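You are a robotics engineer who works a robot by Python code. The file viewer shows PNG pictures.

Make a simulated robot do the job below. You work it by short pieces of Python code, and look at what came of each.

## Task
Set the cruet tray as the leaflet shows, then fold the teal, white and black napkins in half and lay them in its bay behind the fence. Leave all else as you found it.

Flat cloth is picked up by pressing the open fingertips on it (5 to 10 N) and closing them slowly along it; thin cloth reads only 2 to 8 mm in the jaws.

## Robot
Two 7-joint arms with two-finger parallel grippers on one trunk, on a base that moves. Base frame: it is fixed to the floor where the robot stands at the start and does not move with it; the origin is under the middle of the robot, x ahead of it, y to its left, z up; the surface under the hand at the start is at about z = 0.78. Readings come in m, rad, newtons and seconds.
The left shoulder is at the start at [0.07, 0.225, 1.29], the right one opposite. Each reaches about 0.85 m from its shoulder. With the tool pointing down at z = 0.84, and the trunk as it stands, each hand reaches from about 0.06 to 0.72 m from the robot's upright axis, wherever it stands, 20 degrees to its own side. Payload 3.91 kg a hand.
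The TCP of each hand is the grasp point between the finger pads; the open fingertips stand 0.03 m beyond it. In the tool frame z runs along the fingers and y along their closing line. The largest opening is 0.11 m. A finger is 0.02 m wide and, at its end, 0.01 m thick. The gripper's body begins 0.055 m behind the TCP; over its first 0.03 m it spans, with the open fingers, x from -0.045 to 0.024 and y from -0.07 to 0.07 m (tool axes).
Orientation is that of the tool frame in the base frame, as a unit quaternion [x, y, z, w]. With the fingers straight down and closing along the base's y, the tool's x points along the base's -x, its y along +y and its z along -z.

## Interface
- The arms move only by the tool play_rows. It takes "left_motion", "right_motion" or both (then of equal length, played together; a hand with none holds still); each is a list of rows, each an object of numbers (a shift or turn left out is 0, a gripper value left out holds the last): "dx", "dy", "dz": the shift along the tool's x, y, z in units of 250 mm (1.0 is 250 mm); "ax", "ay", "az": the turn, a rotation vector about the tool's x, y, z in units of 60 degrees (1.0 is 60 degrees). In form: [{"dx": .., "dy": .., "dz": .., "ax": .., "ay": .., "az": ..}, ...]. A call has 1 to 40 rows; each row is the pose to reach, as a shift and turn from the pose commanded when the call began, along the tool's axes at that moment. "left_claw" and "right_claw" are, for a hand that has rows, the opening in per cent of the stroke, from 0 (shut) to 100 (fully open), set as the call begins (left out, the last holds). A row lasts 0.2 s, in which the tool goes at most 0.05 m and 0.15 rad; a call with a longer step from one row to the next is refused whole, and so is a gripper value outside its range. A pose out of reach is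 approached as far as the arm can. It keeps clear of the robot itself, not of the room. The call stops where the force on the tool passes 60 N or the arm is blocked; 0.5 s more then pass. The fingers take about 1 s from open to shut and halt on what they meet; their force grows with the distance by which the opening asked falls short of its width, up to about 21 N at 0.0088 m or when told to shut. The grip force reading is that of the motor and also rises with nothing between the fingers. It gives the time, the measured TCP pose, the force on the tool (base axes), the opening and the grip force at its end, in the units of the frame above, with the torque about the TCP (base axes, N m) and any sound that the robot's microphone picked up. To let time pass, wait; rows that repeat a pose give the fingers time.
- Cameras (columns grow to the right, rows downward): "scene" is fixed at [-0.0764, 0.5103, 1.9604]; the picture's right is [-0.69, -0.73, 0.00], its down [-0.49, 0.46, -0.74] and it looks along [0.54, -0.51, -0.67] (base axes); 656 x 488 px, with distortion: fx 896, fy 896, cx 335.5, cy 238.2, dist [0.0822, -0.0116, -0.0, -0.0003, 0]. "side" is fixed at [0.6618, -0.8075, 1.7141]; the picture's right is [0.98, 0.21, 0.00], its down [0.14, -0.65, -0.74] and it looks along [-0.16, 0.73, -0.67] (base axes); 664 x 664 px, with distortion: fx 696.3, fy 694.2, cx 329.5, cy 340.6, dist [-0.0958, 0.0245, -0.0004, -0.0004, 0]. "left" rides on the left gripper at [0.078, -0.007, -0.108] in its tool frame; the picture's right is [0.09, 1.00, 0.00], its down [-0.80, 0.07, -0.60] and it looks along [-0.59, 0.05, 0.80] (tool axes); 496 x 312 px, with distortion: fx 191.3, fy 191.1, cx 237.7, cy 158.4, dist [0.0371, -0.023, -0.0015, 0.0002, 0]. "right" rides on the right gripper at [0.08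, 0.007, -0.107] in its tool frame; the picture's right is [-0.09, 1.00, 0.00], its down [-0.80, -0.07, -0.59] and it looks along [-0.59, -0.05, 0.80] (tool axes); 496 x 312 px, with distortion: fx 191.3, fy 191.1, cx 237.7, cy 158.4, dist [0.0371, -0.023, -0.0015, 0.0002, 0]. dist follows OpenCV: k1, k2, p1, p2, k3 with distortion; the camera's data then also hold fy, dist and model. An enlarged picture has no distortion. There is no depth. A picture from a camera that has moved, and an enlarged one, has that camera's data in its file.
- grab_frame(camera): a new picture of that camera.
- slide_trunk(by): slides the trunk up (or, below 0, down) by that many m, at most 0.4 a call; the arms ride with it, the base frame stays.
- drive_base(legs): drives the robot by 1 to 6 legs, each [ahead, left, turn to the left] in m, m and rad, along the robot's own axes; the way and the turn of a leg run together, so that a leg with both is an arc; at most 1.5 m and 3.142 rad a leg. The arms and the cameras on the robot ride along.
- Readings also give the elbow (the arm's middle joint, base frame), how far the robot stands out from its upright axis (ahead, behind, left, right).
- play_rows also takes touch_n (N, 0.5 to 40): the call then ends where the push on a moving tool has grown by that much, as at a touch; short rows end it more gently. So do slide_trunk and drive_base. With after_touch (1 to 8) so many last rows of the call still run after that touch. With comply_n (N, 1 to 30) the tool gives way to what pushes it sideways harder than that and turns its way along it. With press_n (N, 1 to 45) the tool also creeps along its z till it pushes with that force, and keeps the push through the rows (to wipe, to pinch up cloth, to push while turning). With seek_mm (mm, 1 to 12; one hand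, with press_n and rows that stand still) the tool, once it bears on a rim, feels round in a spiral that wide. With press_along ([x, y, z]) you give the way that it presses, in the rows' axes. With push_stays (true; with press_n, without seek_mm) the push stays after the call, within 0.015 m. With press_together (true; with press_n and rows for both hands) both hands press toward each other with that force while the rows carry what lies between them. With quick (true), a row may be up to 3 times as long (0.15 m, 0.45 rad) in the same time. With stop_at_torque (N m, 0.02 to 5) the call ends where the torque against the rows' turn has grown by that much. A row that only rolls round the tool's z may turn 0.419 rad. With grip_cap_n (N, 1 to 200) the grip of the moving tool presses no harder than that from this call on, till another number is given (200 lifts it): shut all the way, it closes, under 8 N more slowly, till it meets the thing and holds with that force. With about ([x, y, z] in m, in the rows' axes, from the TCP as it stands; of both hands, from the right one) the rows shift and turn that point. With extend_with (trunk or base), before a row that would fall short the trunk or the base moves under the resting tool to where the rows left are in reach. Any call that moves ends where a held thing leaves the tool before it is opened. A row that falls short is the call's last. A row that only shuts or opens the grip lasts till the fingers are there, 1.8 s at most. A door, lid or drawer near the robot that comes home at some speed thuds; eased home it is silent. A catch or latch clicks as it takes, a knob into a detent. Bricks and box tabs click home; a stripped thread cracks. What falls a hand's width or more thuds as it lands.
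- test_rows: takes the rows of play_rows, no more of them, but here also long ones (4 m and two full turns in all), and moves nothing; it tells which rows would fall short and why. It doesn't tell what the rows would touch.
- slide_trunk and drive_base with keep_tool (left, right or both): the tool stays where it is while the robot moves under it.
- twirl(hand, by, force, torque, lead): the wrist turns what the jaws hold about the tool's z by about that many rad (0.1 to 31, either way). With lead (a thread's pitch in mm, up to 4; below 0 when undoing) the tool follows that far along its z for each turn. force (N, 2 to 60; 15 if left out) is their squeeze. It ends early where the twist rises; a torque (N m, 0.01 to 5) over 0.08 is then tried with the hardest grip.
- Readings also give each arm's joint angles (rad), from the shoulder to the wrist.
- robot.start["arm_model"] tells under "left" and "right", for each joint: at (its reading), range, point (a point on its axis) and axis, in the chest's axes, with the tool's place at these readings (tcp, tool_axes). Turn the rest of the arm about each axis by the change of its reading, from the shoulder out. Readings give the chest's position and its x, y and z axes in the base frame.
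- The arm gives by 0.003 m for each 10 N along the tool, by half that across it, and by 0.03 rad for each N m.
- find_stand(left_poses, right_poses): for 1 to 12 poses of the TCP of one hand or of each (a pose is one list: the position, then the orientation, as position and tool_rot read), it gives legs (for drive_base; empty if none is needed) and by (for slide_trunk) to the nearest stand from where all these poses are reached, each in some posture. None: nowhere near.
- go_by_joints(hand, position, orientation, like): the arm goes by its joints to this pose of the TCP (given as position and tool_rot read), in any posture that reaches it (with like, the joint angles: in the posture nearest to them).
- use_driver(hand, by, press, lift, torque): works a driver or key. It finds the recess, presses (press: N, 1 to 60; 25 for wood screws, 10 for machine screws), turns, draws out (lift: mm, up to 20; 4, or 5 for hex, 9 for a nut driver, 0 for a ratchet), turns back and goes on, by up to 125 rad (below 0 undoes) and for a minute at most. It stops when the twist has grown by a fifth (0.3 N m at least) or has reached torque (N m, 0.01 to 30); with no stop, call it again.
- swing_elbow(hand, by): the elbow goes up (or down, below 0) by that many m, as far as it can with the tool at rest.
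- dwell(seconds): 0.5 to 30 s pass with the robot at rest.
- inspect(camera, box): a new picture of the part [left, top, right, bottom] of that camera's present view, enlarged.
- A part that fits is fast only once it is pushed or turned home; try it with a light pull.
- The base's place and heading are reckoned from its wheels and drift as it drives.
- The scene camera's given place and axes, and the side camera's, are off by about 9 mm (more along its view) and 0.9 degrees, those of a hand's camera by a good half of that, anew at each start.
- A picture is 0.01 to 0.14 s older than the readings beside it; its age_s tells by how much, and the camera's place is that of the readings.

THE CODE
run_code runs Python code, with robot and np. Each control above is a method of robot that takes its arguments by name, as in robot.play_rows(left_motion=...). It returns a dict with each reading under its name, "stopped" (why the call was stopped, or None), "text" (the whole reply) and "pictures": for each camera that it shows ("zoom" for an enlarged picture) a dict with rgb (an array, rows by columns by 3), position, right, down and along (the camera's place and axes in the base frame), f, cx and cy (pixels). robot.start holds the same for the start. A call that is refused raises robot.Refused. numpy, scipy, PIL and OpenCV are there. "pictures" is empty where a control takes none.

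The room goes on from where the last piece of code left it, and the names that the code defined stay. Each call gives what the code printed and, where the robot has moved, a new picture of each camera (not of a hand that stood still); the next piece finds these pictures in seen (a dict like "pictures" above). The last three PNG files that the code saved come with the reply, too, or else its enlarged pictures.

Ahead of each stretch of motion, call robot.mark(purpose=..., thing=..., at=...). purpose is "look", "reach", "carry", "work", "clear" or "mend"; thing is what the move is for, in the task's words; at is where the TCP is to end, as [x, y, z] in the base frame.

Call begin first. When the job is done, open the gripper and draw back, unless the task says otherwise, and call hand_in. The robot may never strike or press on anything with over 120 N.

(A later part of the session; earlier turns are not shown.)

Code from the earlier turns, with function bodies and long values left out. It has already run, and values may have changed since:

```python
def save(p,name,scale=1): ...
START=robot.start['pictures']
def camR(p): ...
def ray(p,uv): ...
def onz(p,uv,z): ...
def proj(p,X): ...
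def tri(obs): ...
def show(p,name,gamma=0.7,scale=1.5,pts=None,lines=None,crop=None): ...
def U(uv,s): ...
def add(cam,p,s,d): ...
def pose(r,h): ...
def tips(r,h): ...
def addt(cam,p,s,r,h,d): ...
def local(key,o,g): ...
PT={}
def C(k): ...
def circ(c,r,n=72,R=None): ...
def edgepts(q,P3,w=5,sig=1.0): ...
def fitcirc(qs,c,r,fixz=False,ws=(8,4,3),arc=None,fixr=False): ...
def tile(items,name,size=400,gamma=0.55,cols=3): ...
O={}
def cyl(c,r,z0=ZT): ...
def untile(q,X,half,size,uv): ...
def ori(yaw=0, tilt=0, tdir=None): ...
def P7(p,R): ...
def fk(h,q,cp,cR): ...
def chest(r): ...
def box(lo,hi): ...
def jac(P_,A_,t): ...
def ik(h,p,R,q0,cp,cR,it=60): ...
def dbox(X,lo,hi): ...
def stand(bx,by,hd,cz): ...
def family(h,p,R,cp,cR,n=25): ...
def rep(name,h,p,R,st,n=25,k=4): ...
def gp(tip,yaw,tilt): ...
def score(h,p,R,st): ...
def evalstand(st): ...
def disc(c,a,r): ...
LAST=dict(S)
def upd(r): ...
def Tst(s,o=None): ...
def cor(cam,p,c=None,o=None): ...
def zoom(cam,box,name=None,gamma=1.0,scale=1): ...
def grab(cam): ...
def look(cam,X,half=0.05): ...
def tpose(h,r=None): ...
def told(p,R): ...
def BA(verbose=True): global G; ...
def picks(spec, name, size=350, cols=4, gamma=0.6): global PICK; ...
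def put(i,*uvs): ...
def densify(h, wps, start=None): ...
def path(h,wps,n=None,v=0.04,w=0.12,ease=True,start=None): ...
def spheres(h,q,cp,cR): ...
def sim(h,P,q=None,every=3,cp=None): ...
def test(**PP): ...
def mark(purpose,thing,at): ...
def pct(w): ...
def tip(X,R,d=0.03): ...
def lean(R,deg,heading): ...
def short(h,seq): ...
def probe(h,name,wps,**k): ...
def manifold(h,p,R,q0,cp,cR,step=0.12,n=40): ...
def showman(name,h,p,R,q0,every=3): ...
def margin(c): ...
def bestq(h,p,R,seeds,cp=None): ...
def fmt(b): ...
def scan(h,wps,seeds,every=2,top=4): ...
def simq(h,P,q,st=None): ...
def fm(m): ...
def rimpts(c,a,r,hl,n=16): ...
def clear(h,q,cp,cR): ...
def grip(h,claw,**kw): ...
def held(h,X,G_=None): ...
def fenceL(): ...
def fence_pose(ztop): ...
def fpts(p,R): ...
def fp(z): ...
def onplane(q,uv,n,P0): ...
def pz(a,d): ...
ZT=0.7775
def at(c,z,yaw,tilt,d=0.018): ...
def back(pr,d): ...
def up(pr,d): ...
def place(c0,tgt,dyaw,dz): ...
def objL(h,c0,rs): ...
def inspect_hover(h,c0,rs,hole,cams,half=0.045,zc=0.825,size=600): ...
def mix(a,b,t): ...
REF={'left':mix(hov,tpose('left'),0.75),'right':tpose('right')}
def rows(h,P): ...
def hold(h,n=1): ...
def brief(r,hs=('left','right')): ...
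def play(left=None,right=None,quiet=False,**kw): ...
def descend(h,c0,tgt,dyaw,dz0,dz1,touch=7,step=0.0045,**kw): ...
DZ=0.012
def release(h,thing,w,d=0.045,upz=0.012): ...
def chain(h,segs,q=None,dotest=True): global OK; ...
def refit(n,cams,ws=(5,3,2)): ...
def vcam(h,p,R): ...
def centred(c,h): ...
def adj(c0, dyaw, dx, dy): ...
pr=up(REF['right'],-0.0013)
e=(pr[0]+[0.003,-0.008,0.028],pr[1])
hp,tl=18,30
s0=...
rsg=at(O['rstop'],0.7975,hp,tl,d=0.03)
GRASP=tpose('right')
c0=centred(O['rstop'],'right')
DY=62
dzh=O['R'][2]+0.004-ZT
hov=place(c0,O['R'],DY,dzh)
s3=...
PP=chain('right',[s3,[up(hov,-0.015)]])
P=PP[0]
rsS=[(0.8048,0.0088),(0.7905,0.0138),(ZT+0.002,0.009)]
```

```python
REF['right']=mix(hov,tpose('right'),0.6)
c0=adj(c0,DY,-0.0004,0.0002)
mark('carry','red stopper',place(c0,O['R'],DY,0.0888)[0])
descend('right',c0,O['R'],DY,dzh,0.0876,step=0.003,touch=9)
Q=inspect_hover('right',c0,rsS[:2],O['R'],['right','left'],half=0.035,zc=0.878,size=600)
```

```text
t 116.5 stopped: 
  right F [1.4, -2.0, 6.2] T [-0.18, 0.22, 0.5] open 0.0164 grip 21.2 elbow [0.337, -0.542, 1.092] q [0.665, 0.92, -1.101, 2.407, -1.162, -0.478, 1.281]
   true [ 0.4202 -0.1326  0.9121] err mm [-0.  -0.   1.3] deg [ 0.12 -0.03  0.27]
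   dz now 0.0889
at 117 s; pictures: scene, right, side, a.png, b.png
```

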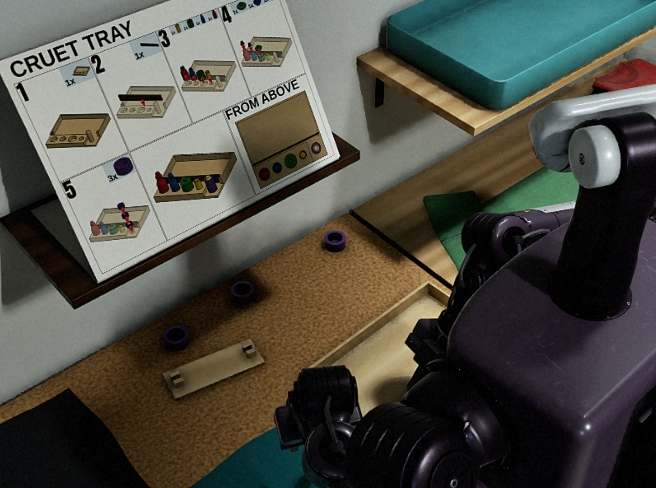

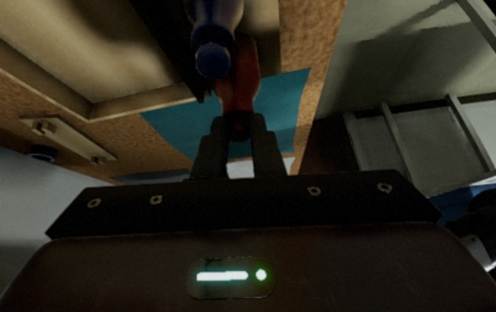

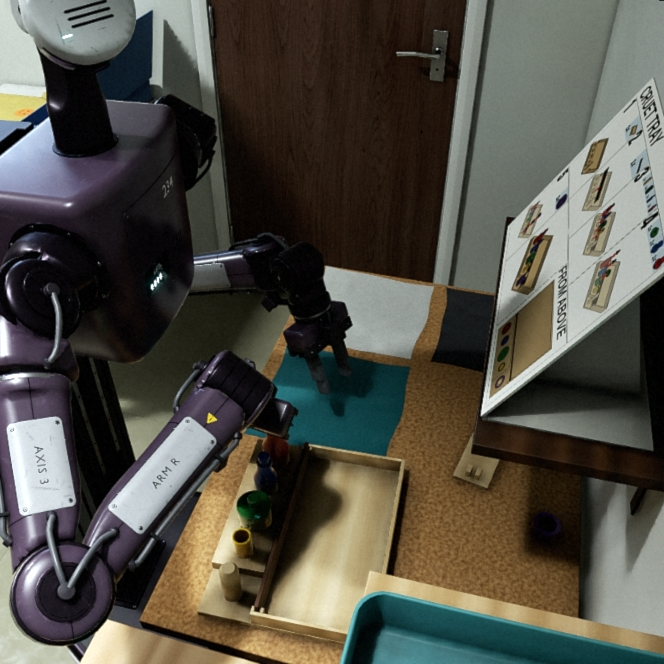

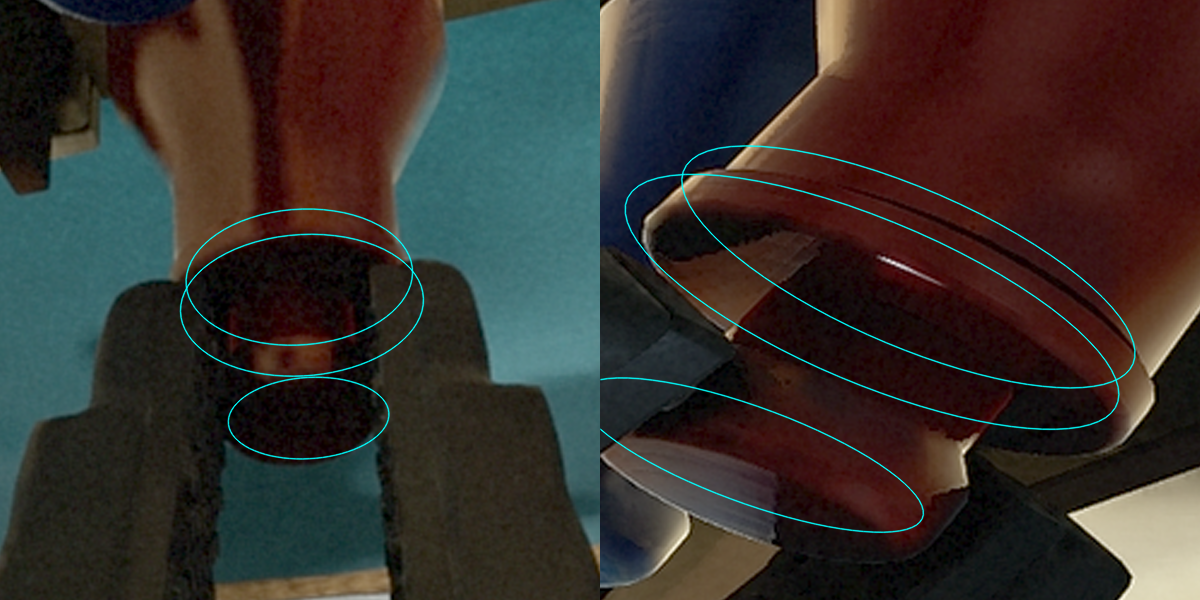

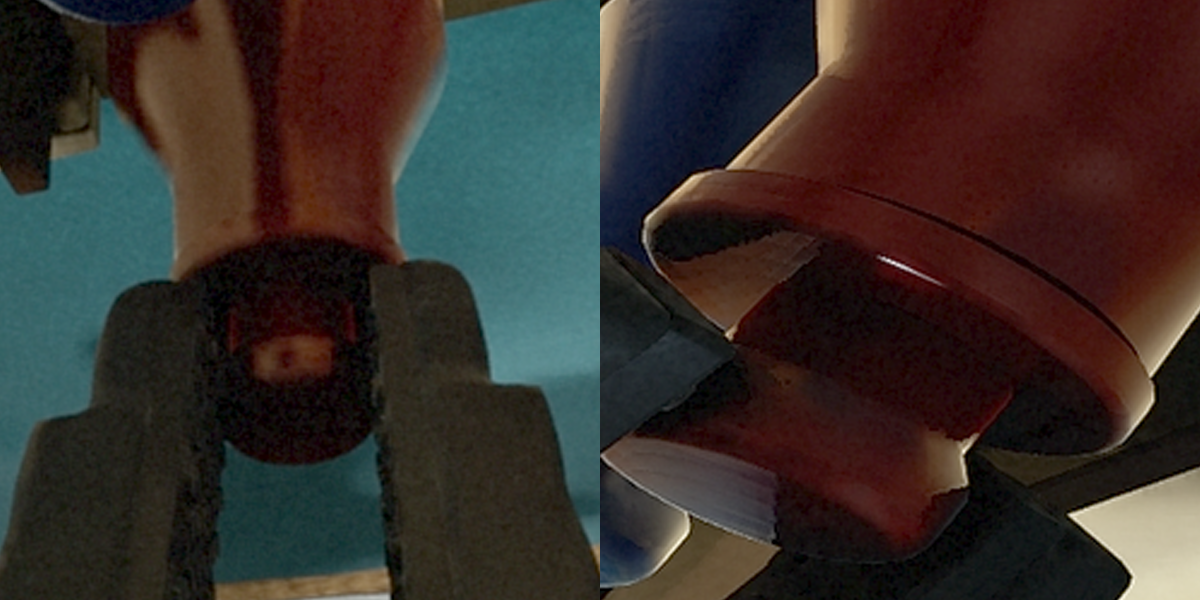

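```python
pr=REF['right']; e=(pr[0]+[0.002,-0.004,0.028],pr[1])
O['post']=np.r_[(O['post'][:3]+PT['post'])/2,0.009]; print(O['post'])
def ringg(c,hd,tl): return at(c,0.7775+0.002+0.01*np.sin(np.radians(tl))+0.008*np.cos(np.radians(tl)),hd,tl,d=0.022)
def ringtrip(n,hp,tl,hq,first,level):
    g=ringg(O[n],hp,tl); Rq=ori(hq,tl); c=O[n]; d=np.array([np.cos(np.radians(hp)),np.sin(np.radians(hp)),0])
    gq=ringg(O['post'],hq,tl)
    s0=first+[(g[0]-d*0.13+[0,0,0.055],ori(hp+5,tl),0.05),back(g,0.035)]
    s3=[(*up(g,0.025),0.015),(g[0]-d*0.13+[0,0,0.055],ori(hp+8,tl),0.05),(np.array([0.53,-0.33,gq[0][2]+0.10]),ori(55,tl),0.06),up(gq,0.089)]
    return [s0,[g],s3,[up(gq,0.012+0.021*level)]]
first=[(*e,0.012,0.7),(np.array([0.53,-0.14,0.93]),ori(55,33),0.06)]
for n,hp,tl in (('ring2',20,36),('ring2',30,38),('ring1',35,38),('ring1',45,40),('ring3',0,38),('ring3',-12,38)):
    print('--',n,hp,tl); chain('right',ringtrip(n,hp,tl,78,first,0))
```

```text
[ 0.4239 -0.3547  0.861   0.009 ]
-- ring2 20 36
15 {'sh1': (0.018, 14), 'jl': (0.081, 1)} [ 0.94  0.3  -1.07  1.   -0.66 -0.58  1.26]
3 {'sh1': (0.022, 0), 'jl': (0.591, 2)} [ 0.97  0.19 -1.11  0.76 -0.58 -0.48  1.17]
15 {'sh1': (0.018, 1), 'jl': (0.233, 14)} [ 0.36  1.86 -1.08  2.28 -0.47  0.31  0.65]
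4 {'cru': (0.026, 3), 'jl': (0.263, 0)} [ 0.27  1.64 -1.14  2.09 -0.44  0.22  0.52]
every 1 : every row is in reach
-- ring2 30 38
15 {'sh1': (0.018, 14), 'jl': (0.082, 1)} [ 0.94  0.34 -1.06  0.98 -0.68 -0.43  1.09]
3 {'sh1': (0.025, 0), 'jl': (0.616, 2)} [ 0.97  0.21 -1.09  0.74 -0.61 -0.34  1.01]
15 {'sh1': (0.015, 1), 'jl': (0.249, 14)} [ 0.3   1.88 -1.06  2.26 -0.42  0.35  0.65]
4 {'cru': (0.028, 3), 'jl': (0.279, 0)} [ 0.22  1.65 -1.11  2.08 -0.4   0.27  0.51]
every 1 : every row is in reach
-- ring1 35 38
15 {'sh1': (0.02, 14), 'ua': (0.017, 14), 'jl': (0.083, 1)} [ 1.03 -0.03 -1.15  0.66 -0.6  -0.44  1.06]
3 {'sh1': (0.025, 0), 'ua': (-0.006, 2), 'jl': (0.081, 2)} [ 1.06 -0.32 -0.62  0.12 -0.36 -0.43  0.38]
17 {'sh1': (0.018, 1), 'ua': (0.001, 0), 'jl': (0.175, 0)} [ 0.35  1.87 -1.1   2.26 -0.43  0.35  0.64]
4 {'cru': (0.028, 3), 'jl': (0.28, 0)} [ 0.27  1.64 -1.15  2.08 -0.41  0.27  0.51]
every 1 : every row is in reach
-- ring1 45 40
15 {'sh1': (0.016, 13), 'ua': (0.018, 14), 'jl': (0.083, 1)} [ 1.05 -0.02 -1.14  0.59 -0.65 -0.26  0.89]
3 {'sh1': (0.024, 0), 'ua': (-0.003, 2), 'jl': (0.073, 2)} [ 1.02 -0.33  0.03  0.12 -0.2  -0.55 -0.42]
17 {'ua': (0.001, 0), 'jl': (0.03, 16)} [-0.7   0.86  0.59  2.16 -1.44  0.1   0.33]
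4 {'jl': (0.058, 0)} [-0.65  0.84  0.35  1.97 -1.29  0.01  0.14]
every 1 : every row is in reach
-- ring3 0 38
16 {'jl': (0.087, 1)} [ 0.79  0.7  -0.95  1.23 -0.62 -0.6   1.42]
3 {'jl': (0.876, 0)} [ 0.83  0.61 -0.99  1.04 -0.54 -0.53  1.34]
16 {'jl': (0.249, 15)} [ 0.32  1.87 -1.07  2.26 -0.42  0.35  0.64]
4 {'cru': (0.028, 3), 'jl': (0.279, 0)} [ 0.24  1.65 -1.12  2.08 -0.4   0.27  0.51]
every 1 : every row is in reach
-- ring3 -12 38
18 {'jl': (0.085, 1)} [ 0.81  0.65 -0.98  1.23 -0.6  -0.78  1.61]
3 {'jl': (0.897, 0)} [ 0.84  0.56 -1.03  1.04 -0.51 -0.69  1.53]
18 {'jl': (0.25, 17)} [ 0.37  1.87 -1.11  2.26 -0.44  0.35  0.64]
4 {'cru': (0.028, 3), 'jl': (0.28, 0)} [ 0.28  1.64 -1.17  2.08 -0.41  0.27  0.51]
every 2 : every row is in reach
at 117 s; pictures: scene, side
```

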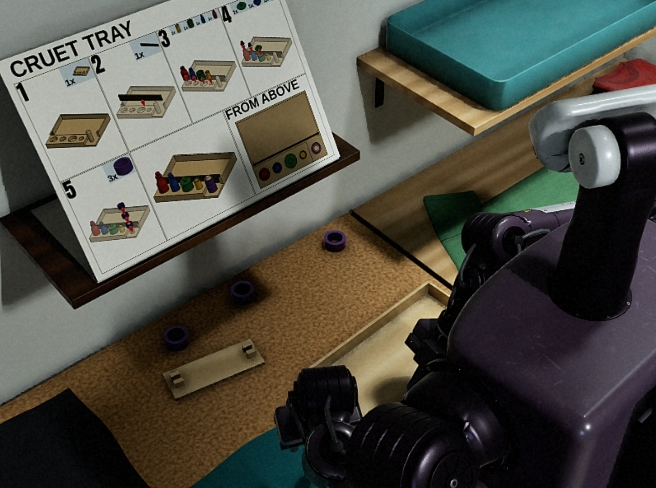

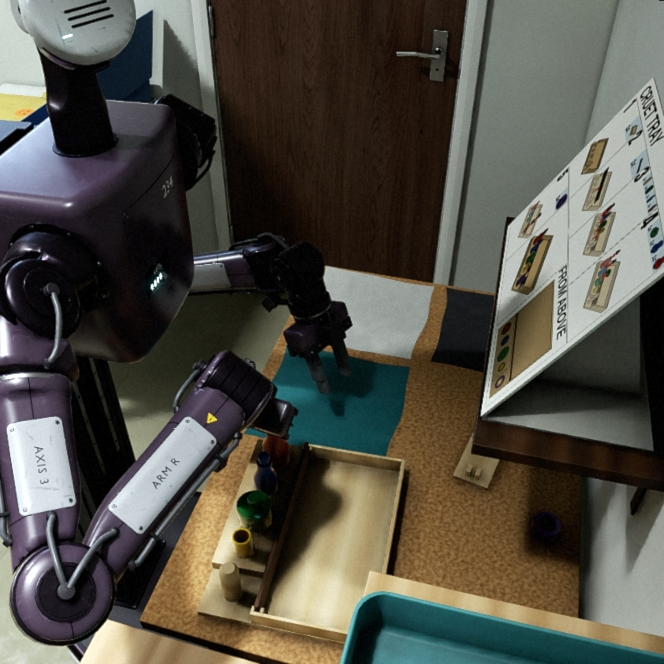

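```python
hp,tl=20,38
segs=ringtrip('ring2',hp,tl,78,first,0); PP=chain('right',segs[:2])
def ringlook(h,n):
    X=O[n][:3]-[0,0,0.01]; q=look(h,X,0.05); L=[circ(O[n][:3],0.021),circ(O[n][:3],0.0148),circ([*O[n][:2],ZT],0.021)]
    return (q,X,0.04,L)
if OK:
    mark('clear','red stopper',e[0]); grip('right',pct(0.058),quiet=True)
    P=path('right',segs[0]); mark('reach','purple ring',P[-1][0]); play(right=P)
    Xg=O['R'][:3]
    tile([ringlook('right','ring2'),(look('left',Xg,0.05),Xg,0.04,[]),(look('side',Xg,0.04),Xg,0.03,[circ(Xg+[0,0,0.004],0.0138)])],'a.png',size=600,gamma=0.5)
```

```text
14 {'sh1': (0.029, 13), 'jl': (0.086, 1)} [ 0.92  0.33 -1.07  1.04 -0.61 -0.58  1.24]
3 {'jl': (0.614, 2)} [ 0.95  0.21 -1.11  0.81 -0.54 -0.49  1.16]
every 1 : every row is in reach
t 121.2 stopped: 
  right F [-1.0, -1.1, 1.5] T [0.26, -0.28, 0.04] open 0.0577 grip 0.0 elbow [0.442, -0.398, 1.07] q [0.908, 0.342, -1.072, 1.075, -0.613, -0.606, 1.248]
   true [ 0.8293 -0.158   0.8361] err mm [-0.2 -2.2 -0.8] deg [-0.35  0.04 -0.38]
at 121 s; pictures: scene, right, side, a.png
```

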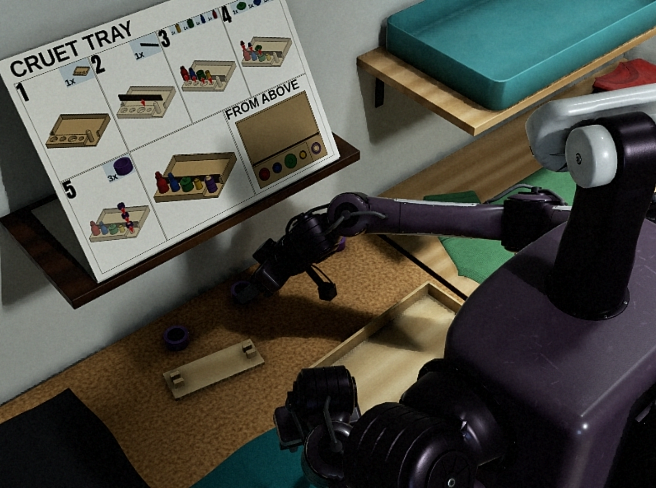

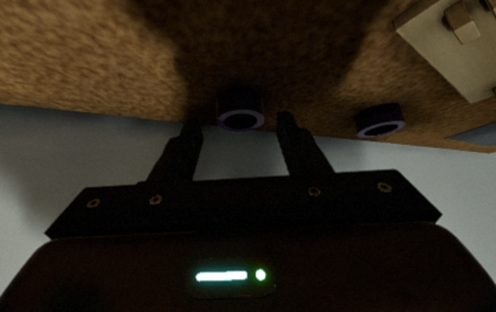

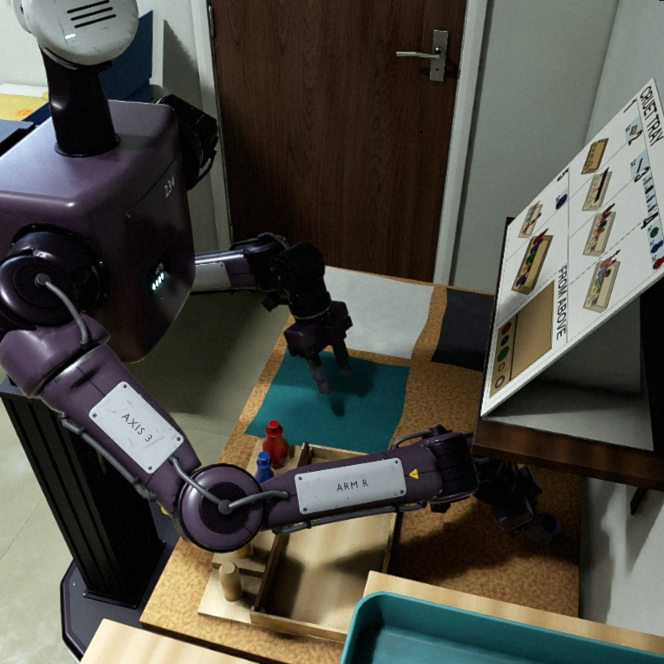

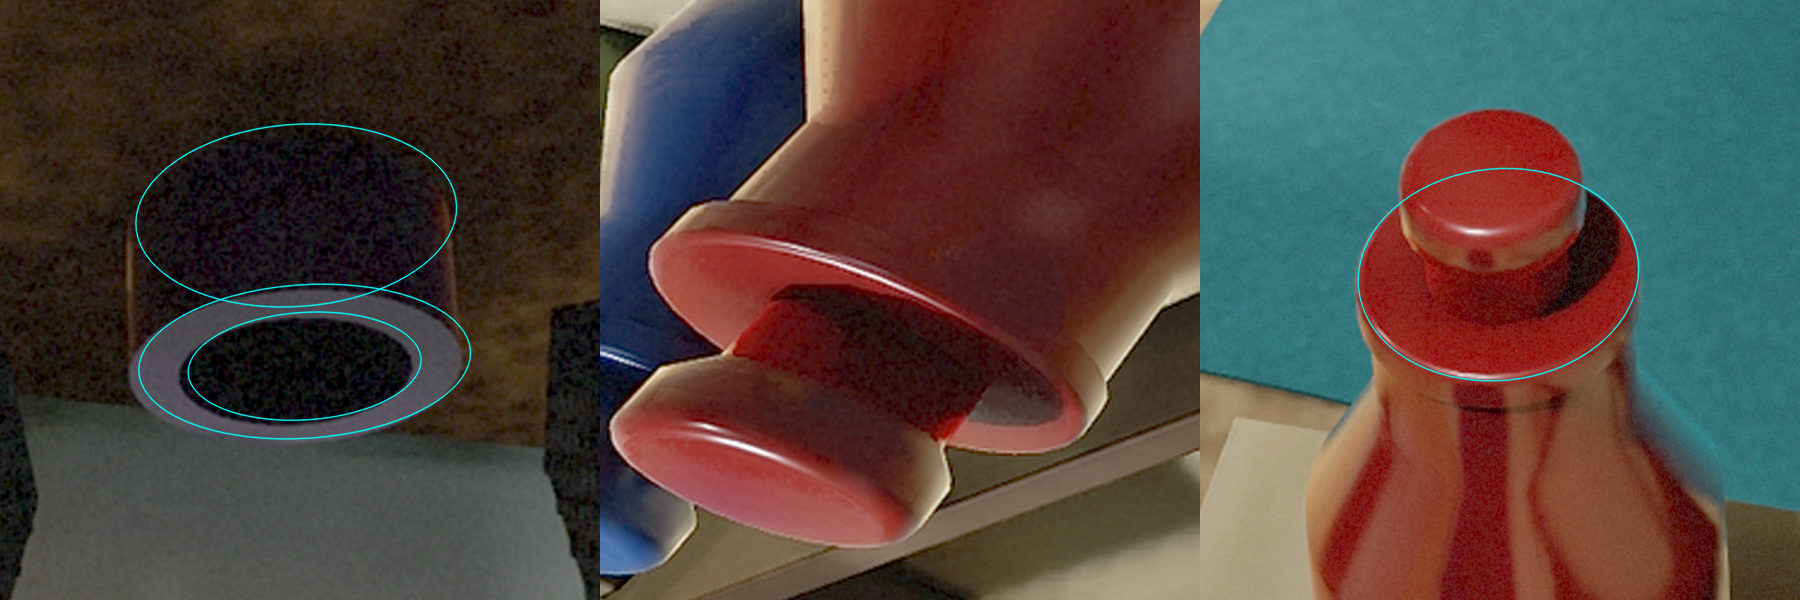

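```python
rsRing=[(0.7988,0.021),(0.7988,0.0148),(ZT,0.021)]
def ringpick(h,n,hp,tl):
    global GRASP,c0
    g=up(ringg(O[n],hp,tl),0.0008)
    P=path(h,[g],v=0.014); mark('reach','purple ring',P[-1][0]); play(**{h:P},quiet=True)
    grip(h,0); GRASP=tpose(h); c0=centred(O[n],h)
ringpick('right','ring2',hp,tl)
DY=78-hp; dzh=O['post'][2]+0.004-ZT; hov=place(c0,O['post'],DY,dzh)
s3=[(*up(GRASP,0.022),0.015,0.6),(*place(c0,[0.73,-0.195],8,0.058),0.05),(*place(c0,[0.53,-0.33],38,0.10),0.06),(*up(hov,0.010),0.012),(*hov,0,0.6)]
PP=chain('right',[s3,[up(hov,-0.075)]]); P=PP[0]
if OK and 0.039<LAST['right_opening']<0.044:
    mark('carry','purple ring',P[-1][0]); play(right=P)
    Q=inspect_hover('right',c0,rsRing,O['post'],['side','right'],half=0.04,zc=0.865,size=700)
```

```text
t 123.9 stopped: 
  right F [0.0, -0.4, 3.5] T [0.18, -0.34, 0.07] open 0.0399 grip 21.0 elbow [0.452, -0.366, 1.071] q [0.932, 0.232, -1.098, 0.857, -0.532, -0.513, 1.166]
   true [ 0.8498 -0.1484  0.8103] err mm [0.3 0.2 0.2] deg [ 0.27 -0.17 -0.02]
off-centre mm -0.05
16 {'sh1': (0.026, 1), 'jl': (0.231, 14)} [ 0.32  1.88 -1.08  2.27 -0.41  0.35  0.64]
4 {'cru': (0.029, 3), 'jl': (0.278, 0)} [ 0.24  1.65 -1.13  2.08 -0.39  0.27  0.51]
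every 1 : every row is in reach
t 127.6 stopped: 
  right F [2.1, -2.1, 1.1] T [0.14, 0.22, 0.51] open 0.0399 grip 21.0 elbow [0.19, -0.606, 1.3111] q [0.379, 1.874, -1.124, 2.278, -0.438, 0.335, 0.641]
   true [ 0.4211 -0.3695  0.8976] err mm [ 0.  -1.6 -0.2] deg [-0.22  0.28  0.03]
at 128 s; pictures: scene, right, side, a.png, b.png
```

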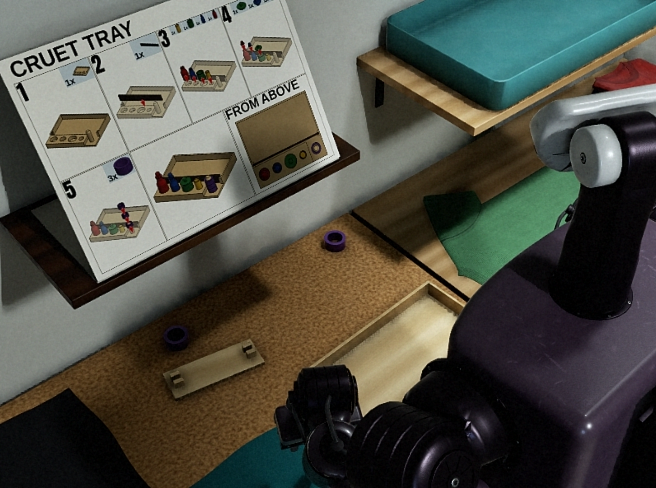

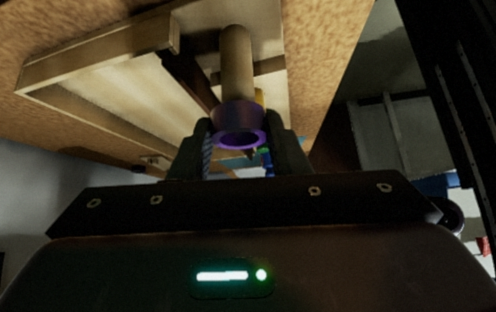

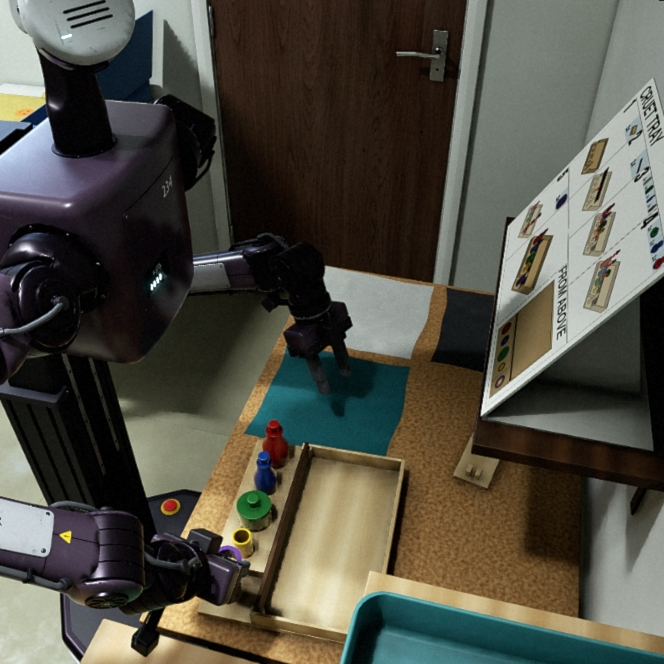

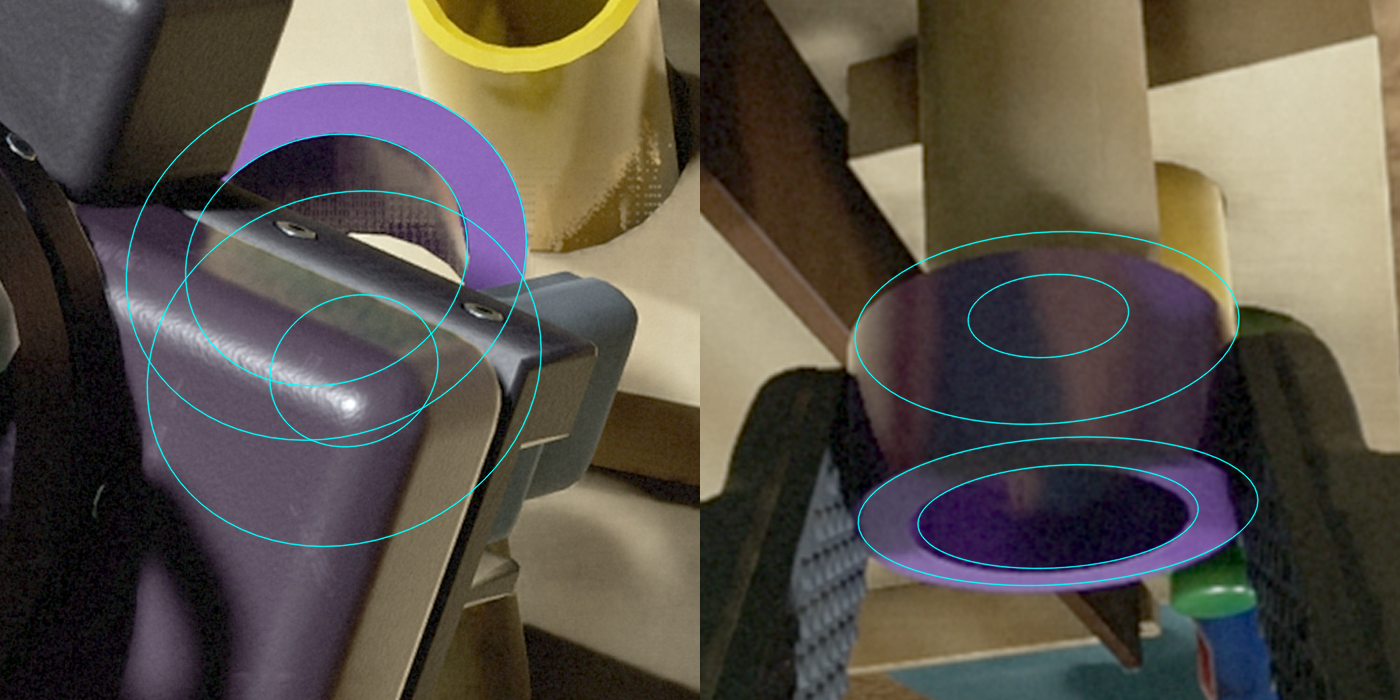

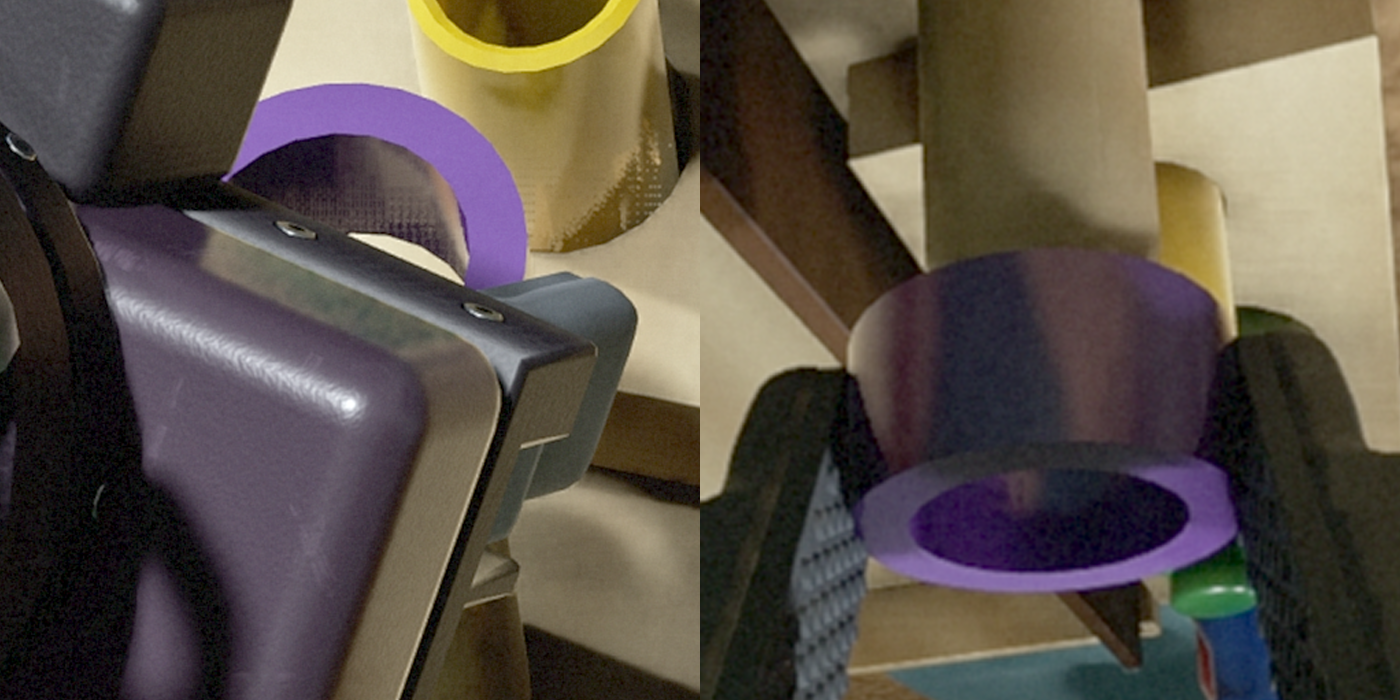

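```python
REF['right']=mix(hov,tpose('right'),0.75)
mark('carry','purple ring',place(c0,O['post'],DY,DZ)[0])
descend('right',c0,O['post'],DY,dzh,DZ-0.001,step=0.005,touch=9)
Q=inspect_hover('right',c0,rsRing,O['post'],['side','right'],half=0.05,zc=0.81,size=500)
```

```text
t 131.3 stopped: 
  right F [-0.1, -0.7, 6.3] T [-0.11, 0.04, 0.53] open 0.0399 grip 21.2 elbow [0.214, -0.615, 1.249] q [0.29, 1.655, -1.185, 2.093, -0.391, 0.262, 0.513]
   true [ 0.4211 -0.368   0.8222] err mm [ 0.1 -0.1  0.9] deg [ 0.25 -0.14  0.07]
   dz now 0.0119
at 131 s; pictures: scene, right, side, a.png, b.png
```

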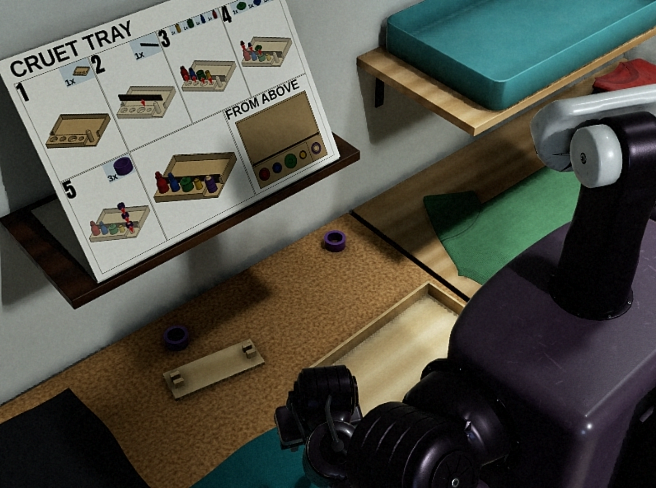

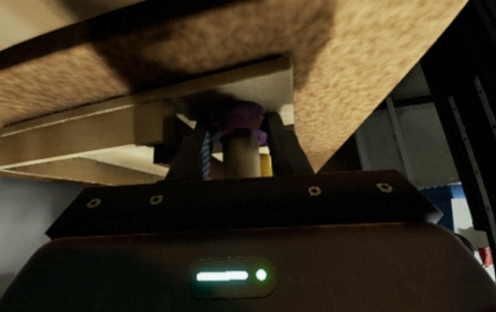

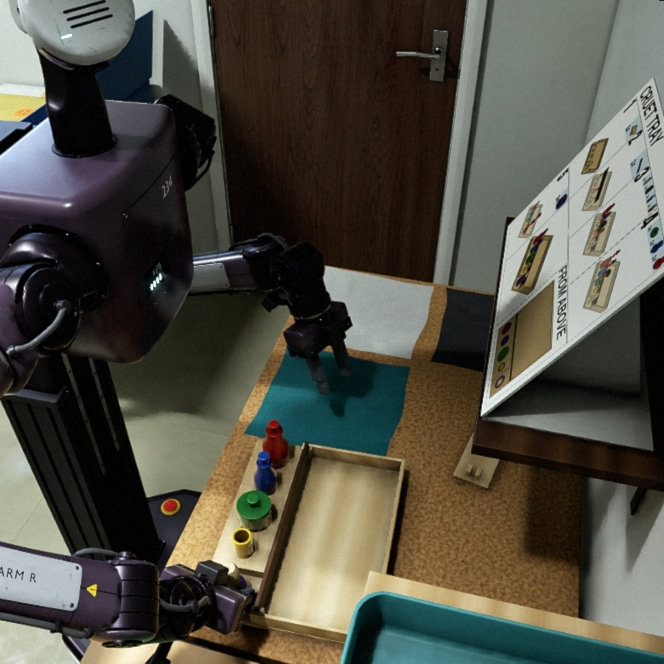

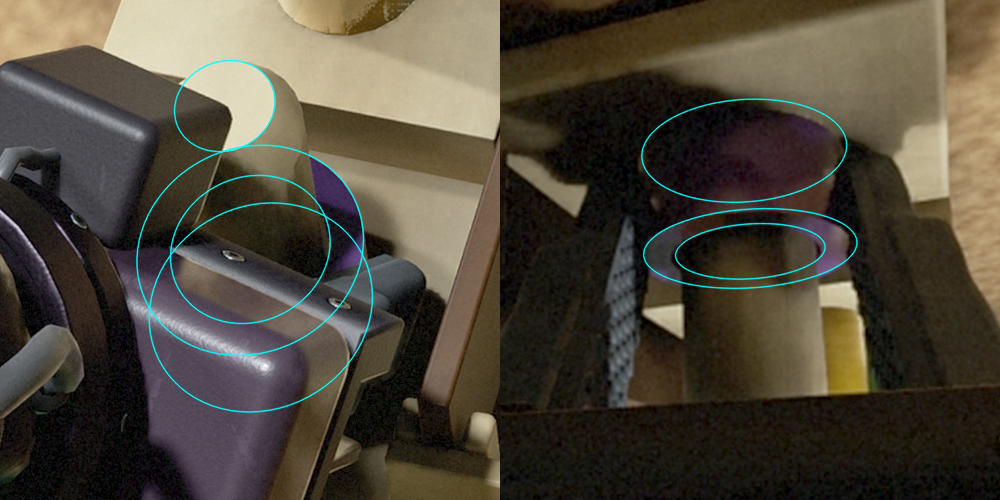

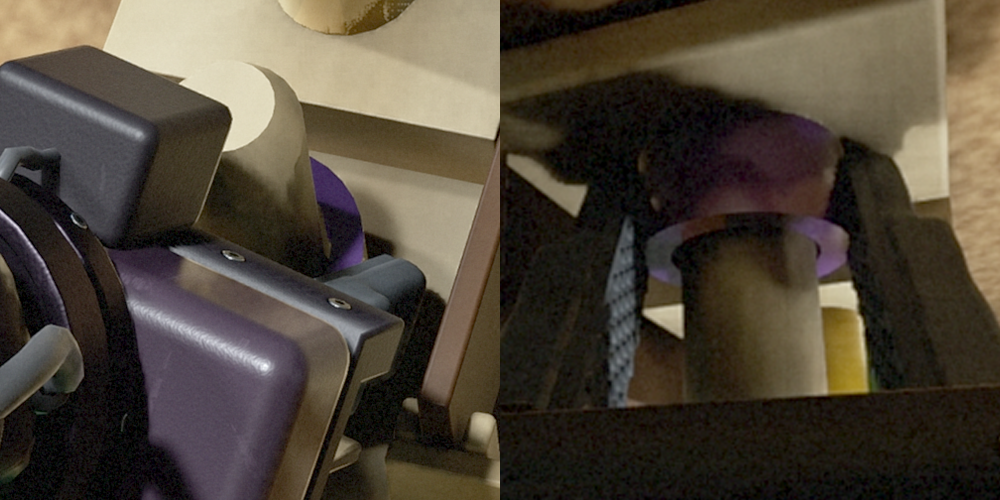

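```python
pr=REF['right']; e=up(back(pr,0.035),0.052)
hp,tl=-3,38
g=ringg(O['ring3'],hp,tl)
s0=[(*up(back(pr,0.015),0.025),0.01,0.7),(*e,0.015,0.8),(np.array([0.53,-0.34,0.915]),ori(50,38),0.06),(np.array([0.70,-0.35,0.865]),ori(hp+5,tl),0.05),back(g,0.035)]
PP=chain('right',[s0,[g]])
if OK:
    mark('clear','purple ring',e[0]); grip('right',pct(0.049),quiet=True)
    P=path('right',s0); mark('reach','purple ring',P[-1][0]); play(right=P)
    Xg=O['post'][:3]-[0,0,0.04]
    tile([ringlook('right','ring3'),ringlook('scene','ring3'),(look('side',Xg,0.06),Xg,0.05,[circ([*Xg[:2],0.8108],0.021)])],'a.png',size=600,gamma=0.5)
```

```text
18 {'jl': (0.262, 5)} [ 0.81  0.69 -0.98  1.24 -0.61 -0.64  1.49]
3 {'jl': (0.885, 0)} [ 0.84  0.6  -1.02  1.05 -0.53 -0.57  1.41]
every 1 : every row is in reach
t 136.2 stopped: 
  right F [-1.3, -1.3, 0.0] T [0.41, -0.34, 0.01] open 0.049 grip 0.2 elbow [0.389, -0.497, 1.084] q [0.808, 0.71, -0.993, 1.272, -0.616, -0.651, 1.506]
   true [ 0.813  -0.3597  0.8372] err mm [-0.1  0.4  0.3] deg [-0.19  0.05  0.27]
at 136 s; pictures: scene, right, side, a.png
```

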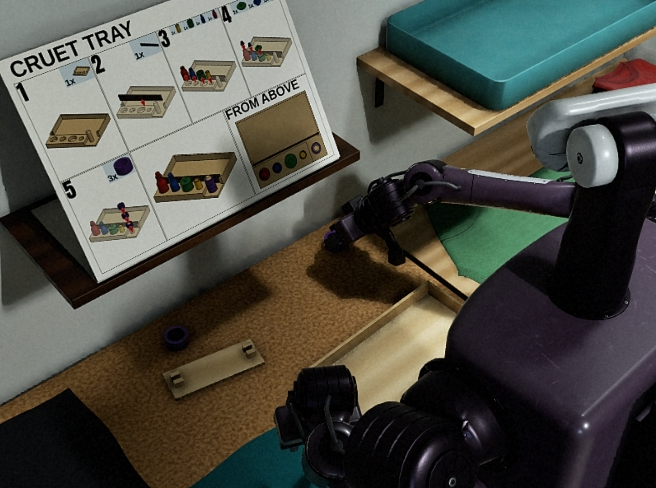

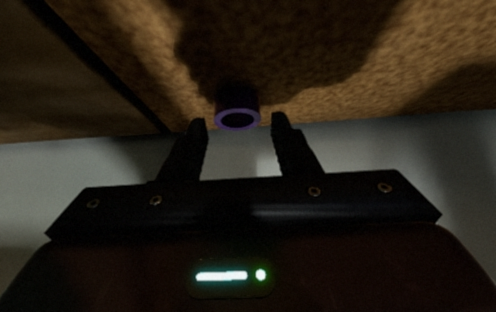

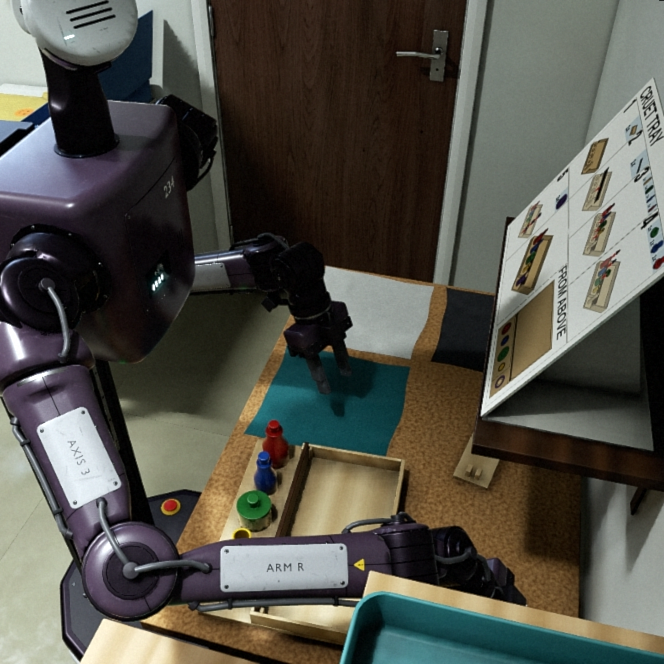

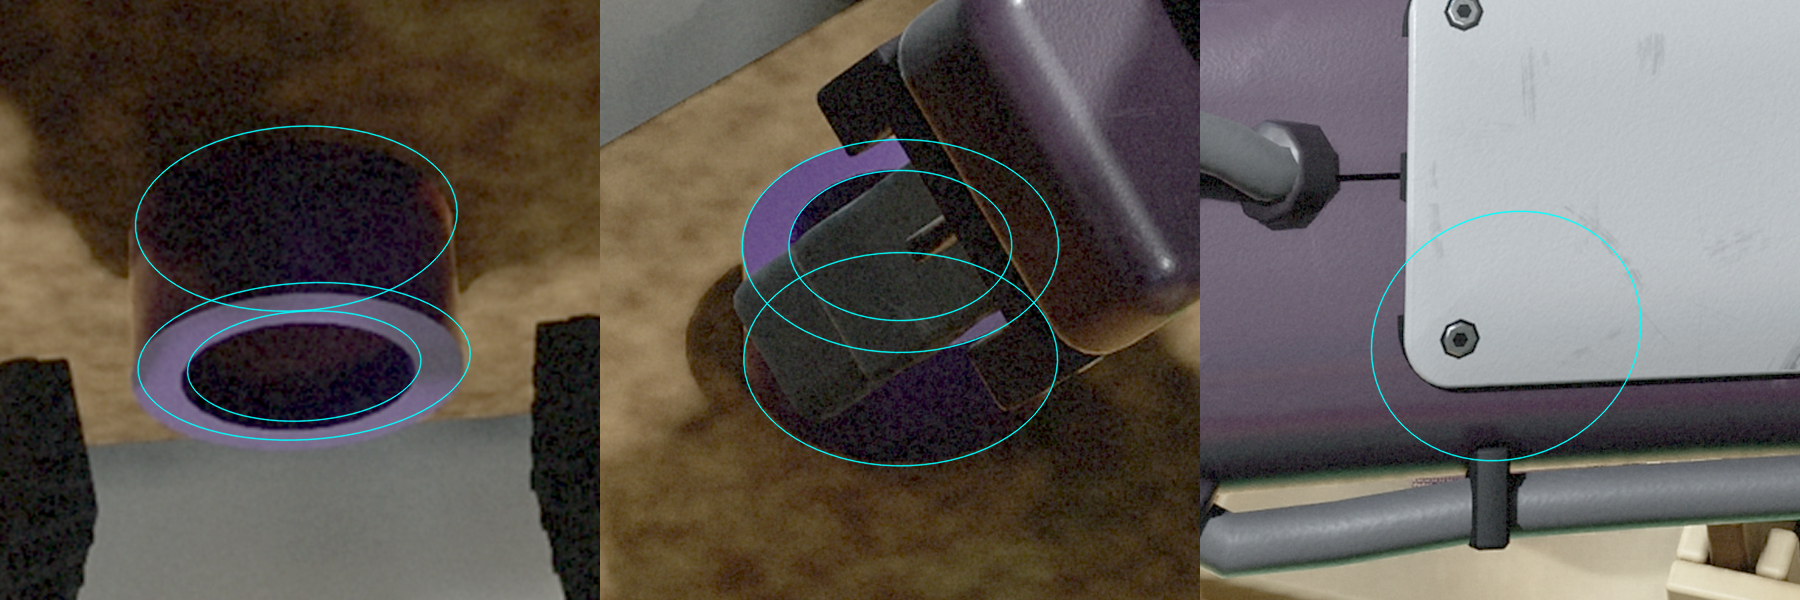

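```python
SC=cor('scene',START['scene']); O['ring3'][:3]=onz(SC,proj(SC,O['ring3'][:3])[0],0.7986); print(O['ring3'])
def ringpick(h,n,hp,tl):
    global GRASP,c0
    g=up(ringg(O[n],hp,tl),0.001)
    P=path(h,[g],v=0.012); mark('reach','purple ring',P[-1][0]); play(**{h:P,h+'_claw':pct(0.056)},quiet=True)
    grip(h,0); GRASP=tpose(h); c0=centred(O[n],h)
ringpick('right','ring3',hp,tl)
DY=78-hp; dzh=O['post'][2]+0.004-ZT; hov=place(c0,O['post'],DY,dzh)
s3=[(*up(GRASP,0.025),0.015,0.6),(*place(c0,[0.72,-0.345],8,0.06),0.05),(*place(c0,[0.53,-0.33],55,0.10),0.06),(*up(hov,0.010),0.012),(*hov,0,0.6)]
PP=chain('right',[s3,[up(hov,-0.055)]]); P=PP[0]
if OK and 0.039<LAST['right_opening']<0.044:
    mark('carry','purple ring',P[-1][0]); play(right=P)
    Q=inspect_hover('right',c0,rsRing,O['post'],['side','right'],half=0.04,zc=0.865,size=600)
```

```text
[ 0.8477 -0.3614  0.7986  0.021 ]
t 138.7 stopped: 
  right F [-0.1, -1.5, 2.4] T [0.37, -0.19, -0.06] open 0.0399 grip 20.9 elbow [0.404, -0.474, 1.077] q [0.833, 0.618, -1.025, 1.091, -0.534, -0.593, 1.424]
   true [ 0.8343 -0.3605  0.8103] err mm [-0.  -0.3  0. ] deg [-0.04  0.15 -0.27]
off-centre mm -0.04
17 {'jl': (0.223, 15)} [ 0.34  1.88 -1.1   2.27 -0.41  0.34  0.64]
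3 {'jl': (0.283, 0)} [ 0.28  1.71 -1.14  2.14 -0.4   0.28  0.55]
every 1 : every row is in reach
t 142.5 stopped: 
  right F [1.0, 0.5, 1.5] T [-0.15, 0.04, 0.39] open 0.0399 grip 20.9 elbow [0.19, -0.605, 1.313] q [0.361, 1.883, -1.126, 2.279, -0.41, 0.339, 0.63]
   true [ 0.4202 -0.3699  0.8967] err mm [-0.8 -2.1 -1.1] deg [ 0.21 -0.33  0.29]
at 143 s; pictures: scene, right, side, a.png, b.png
```

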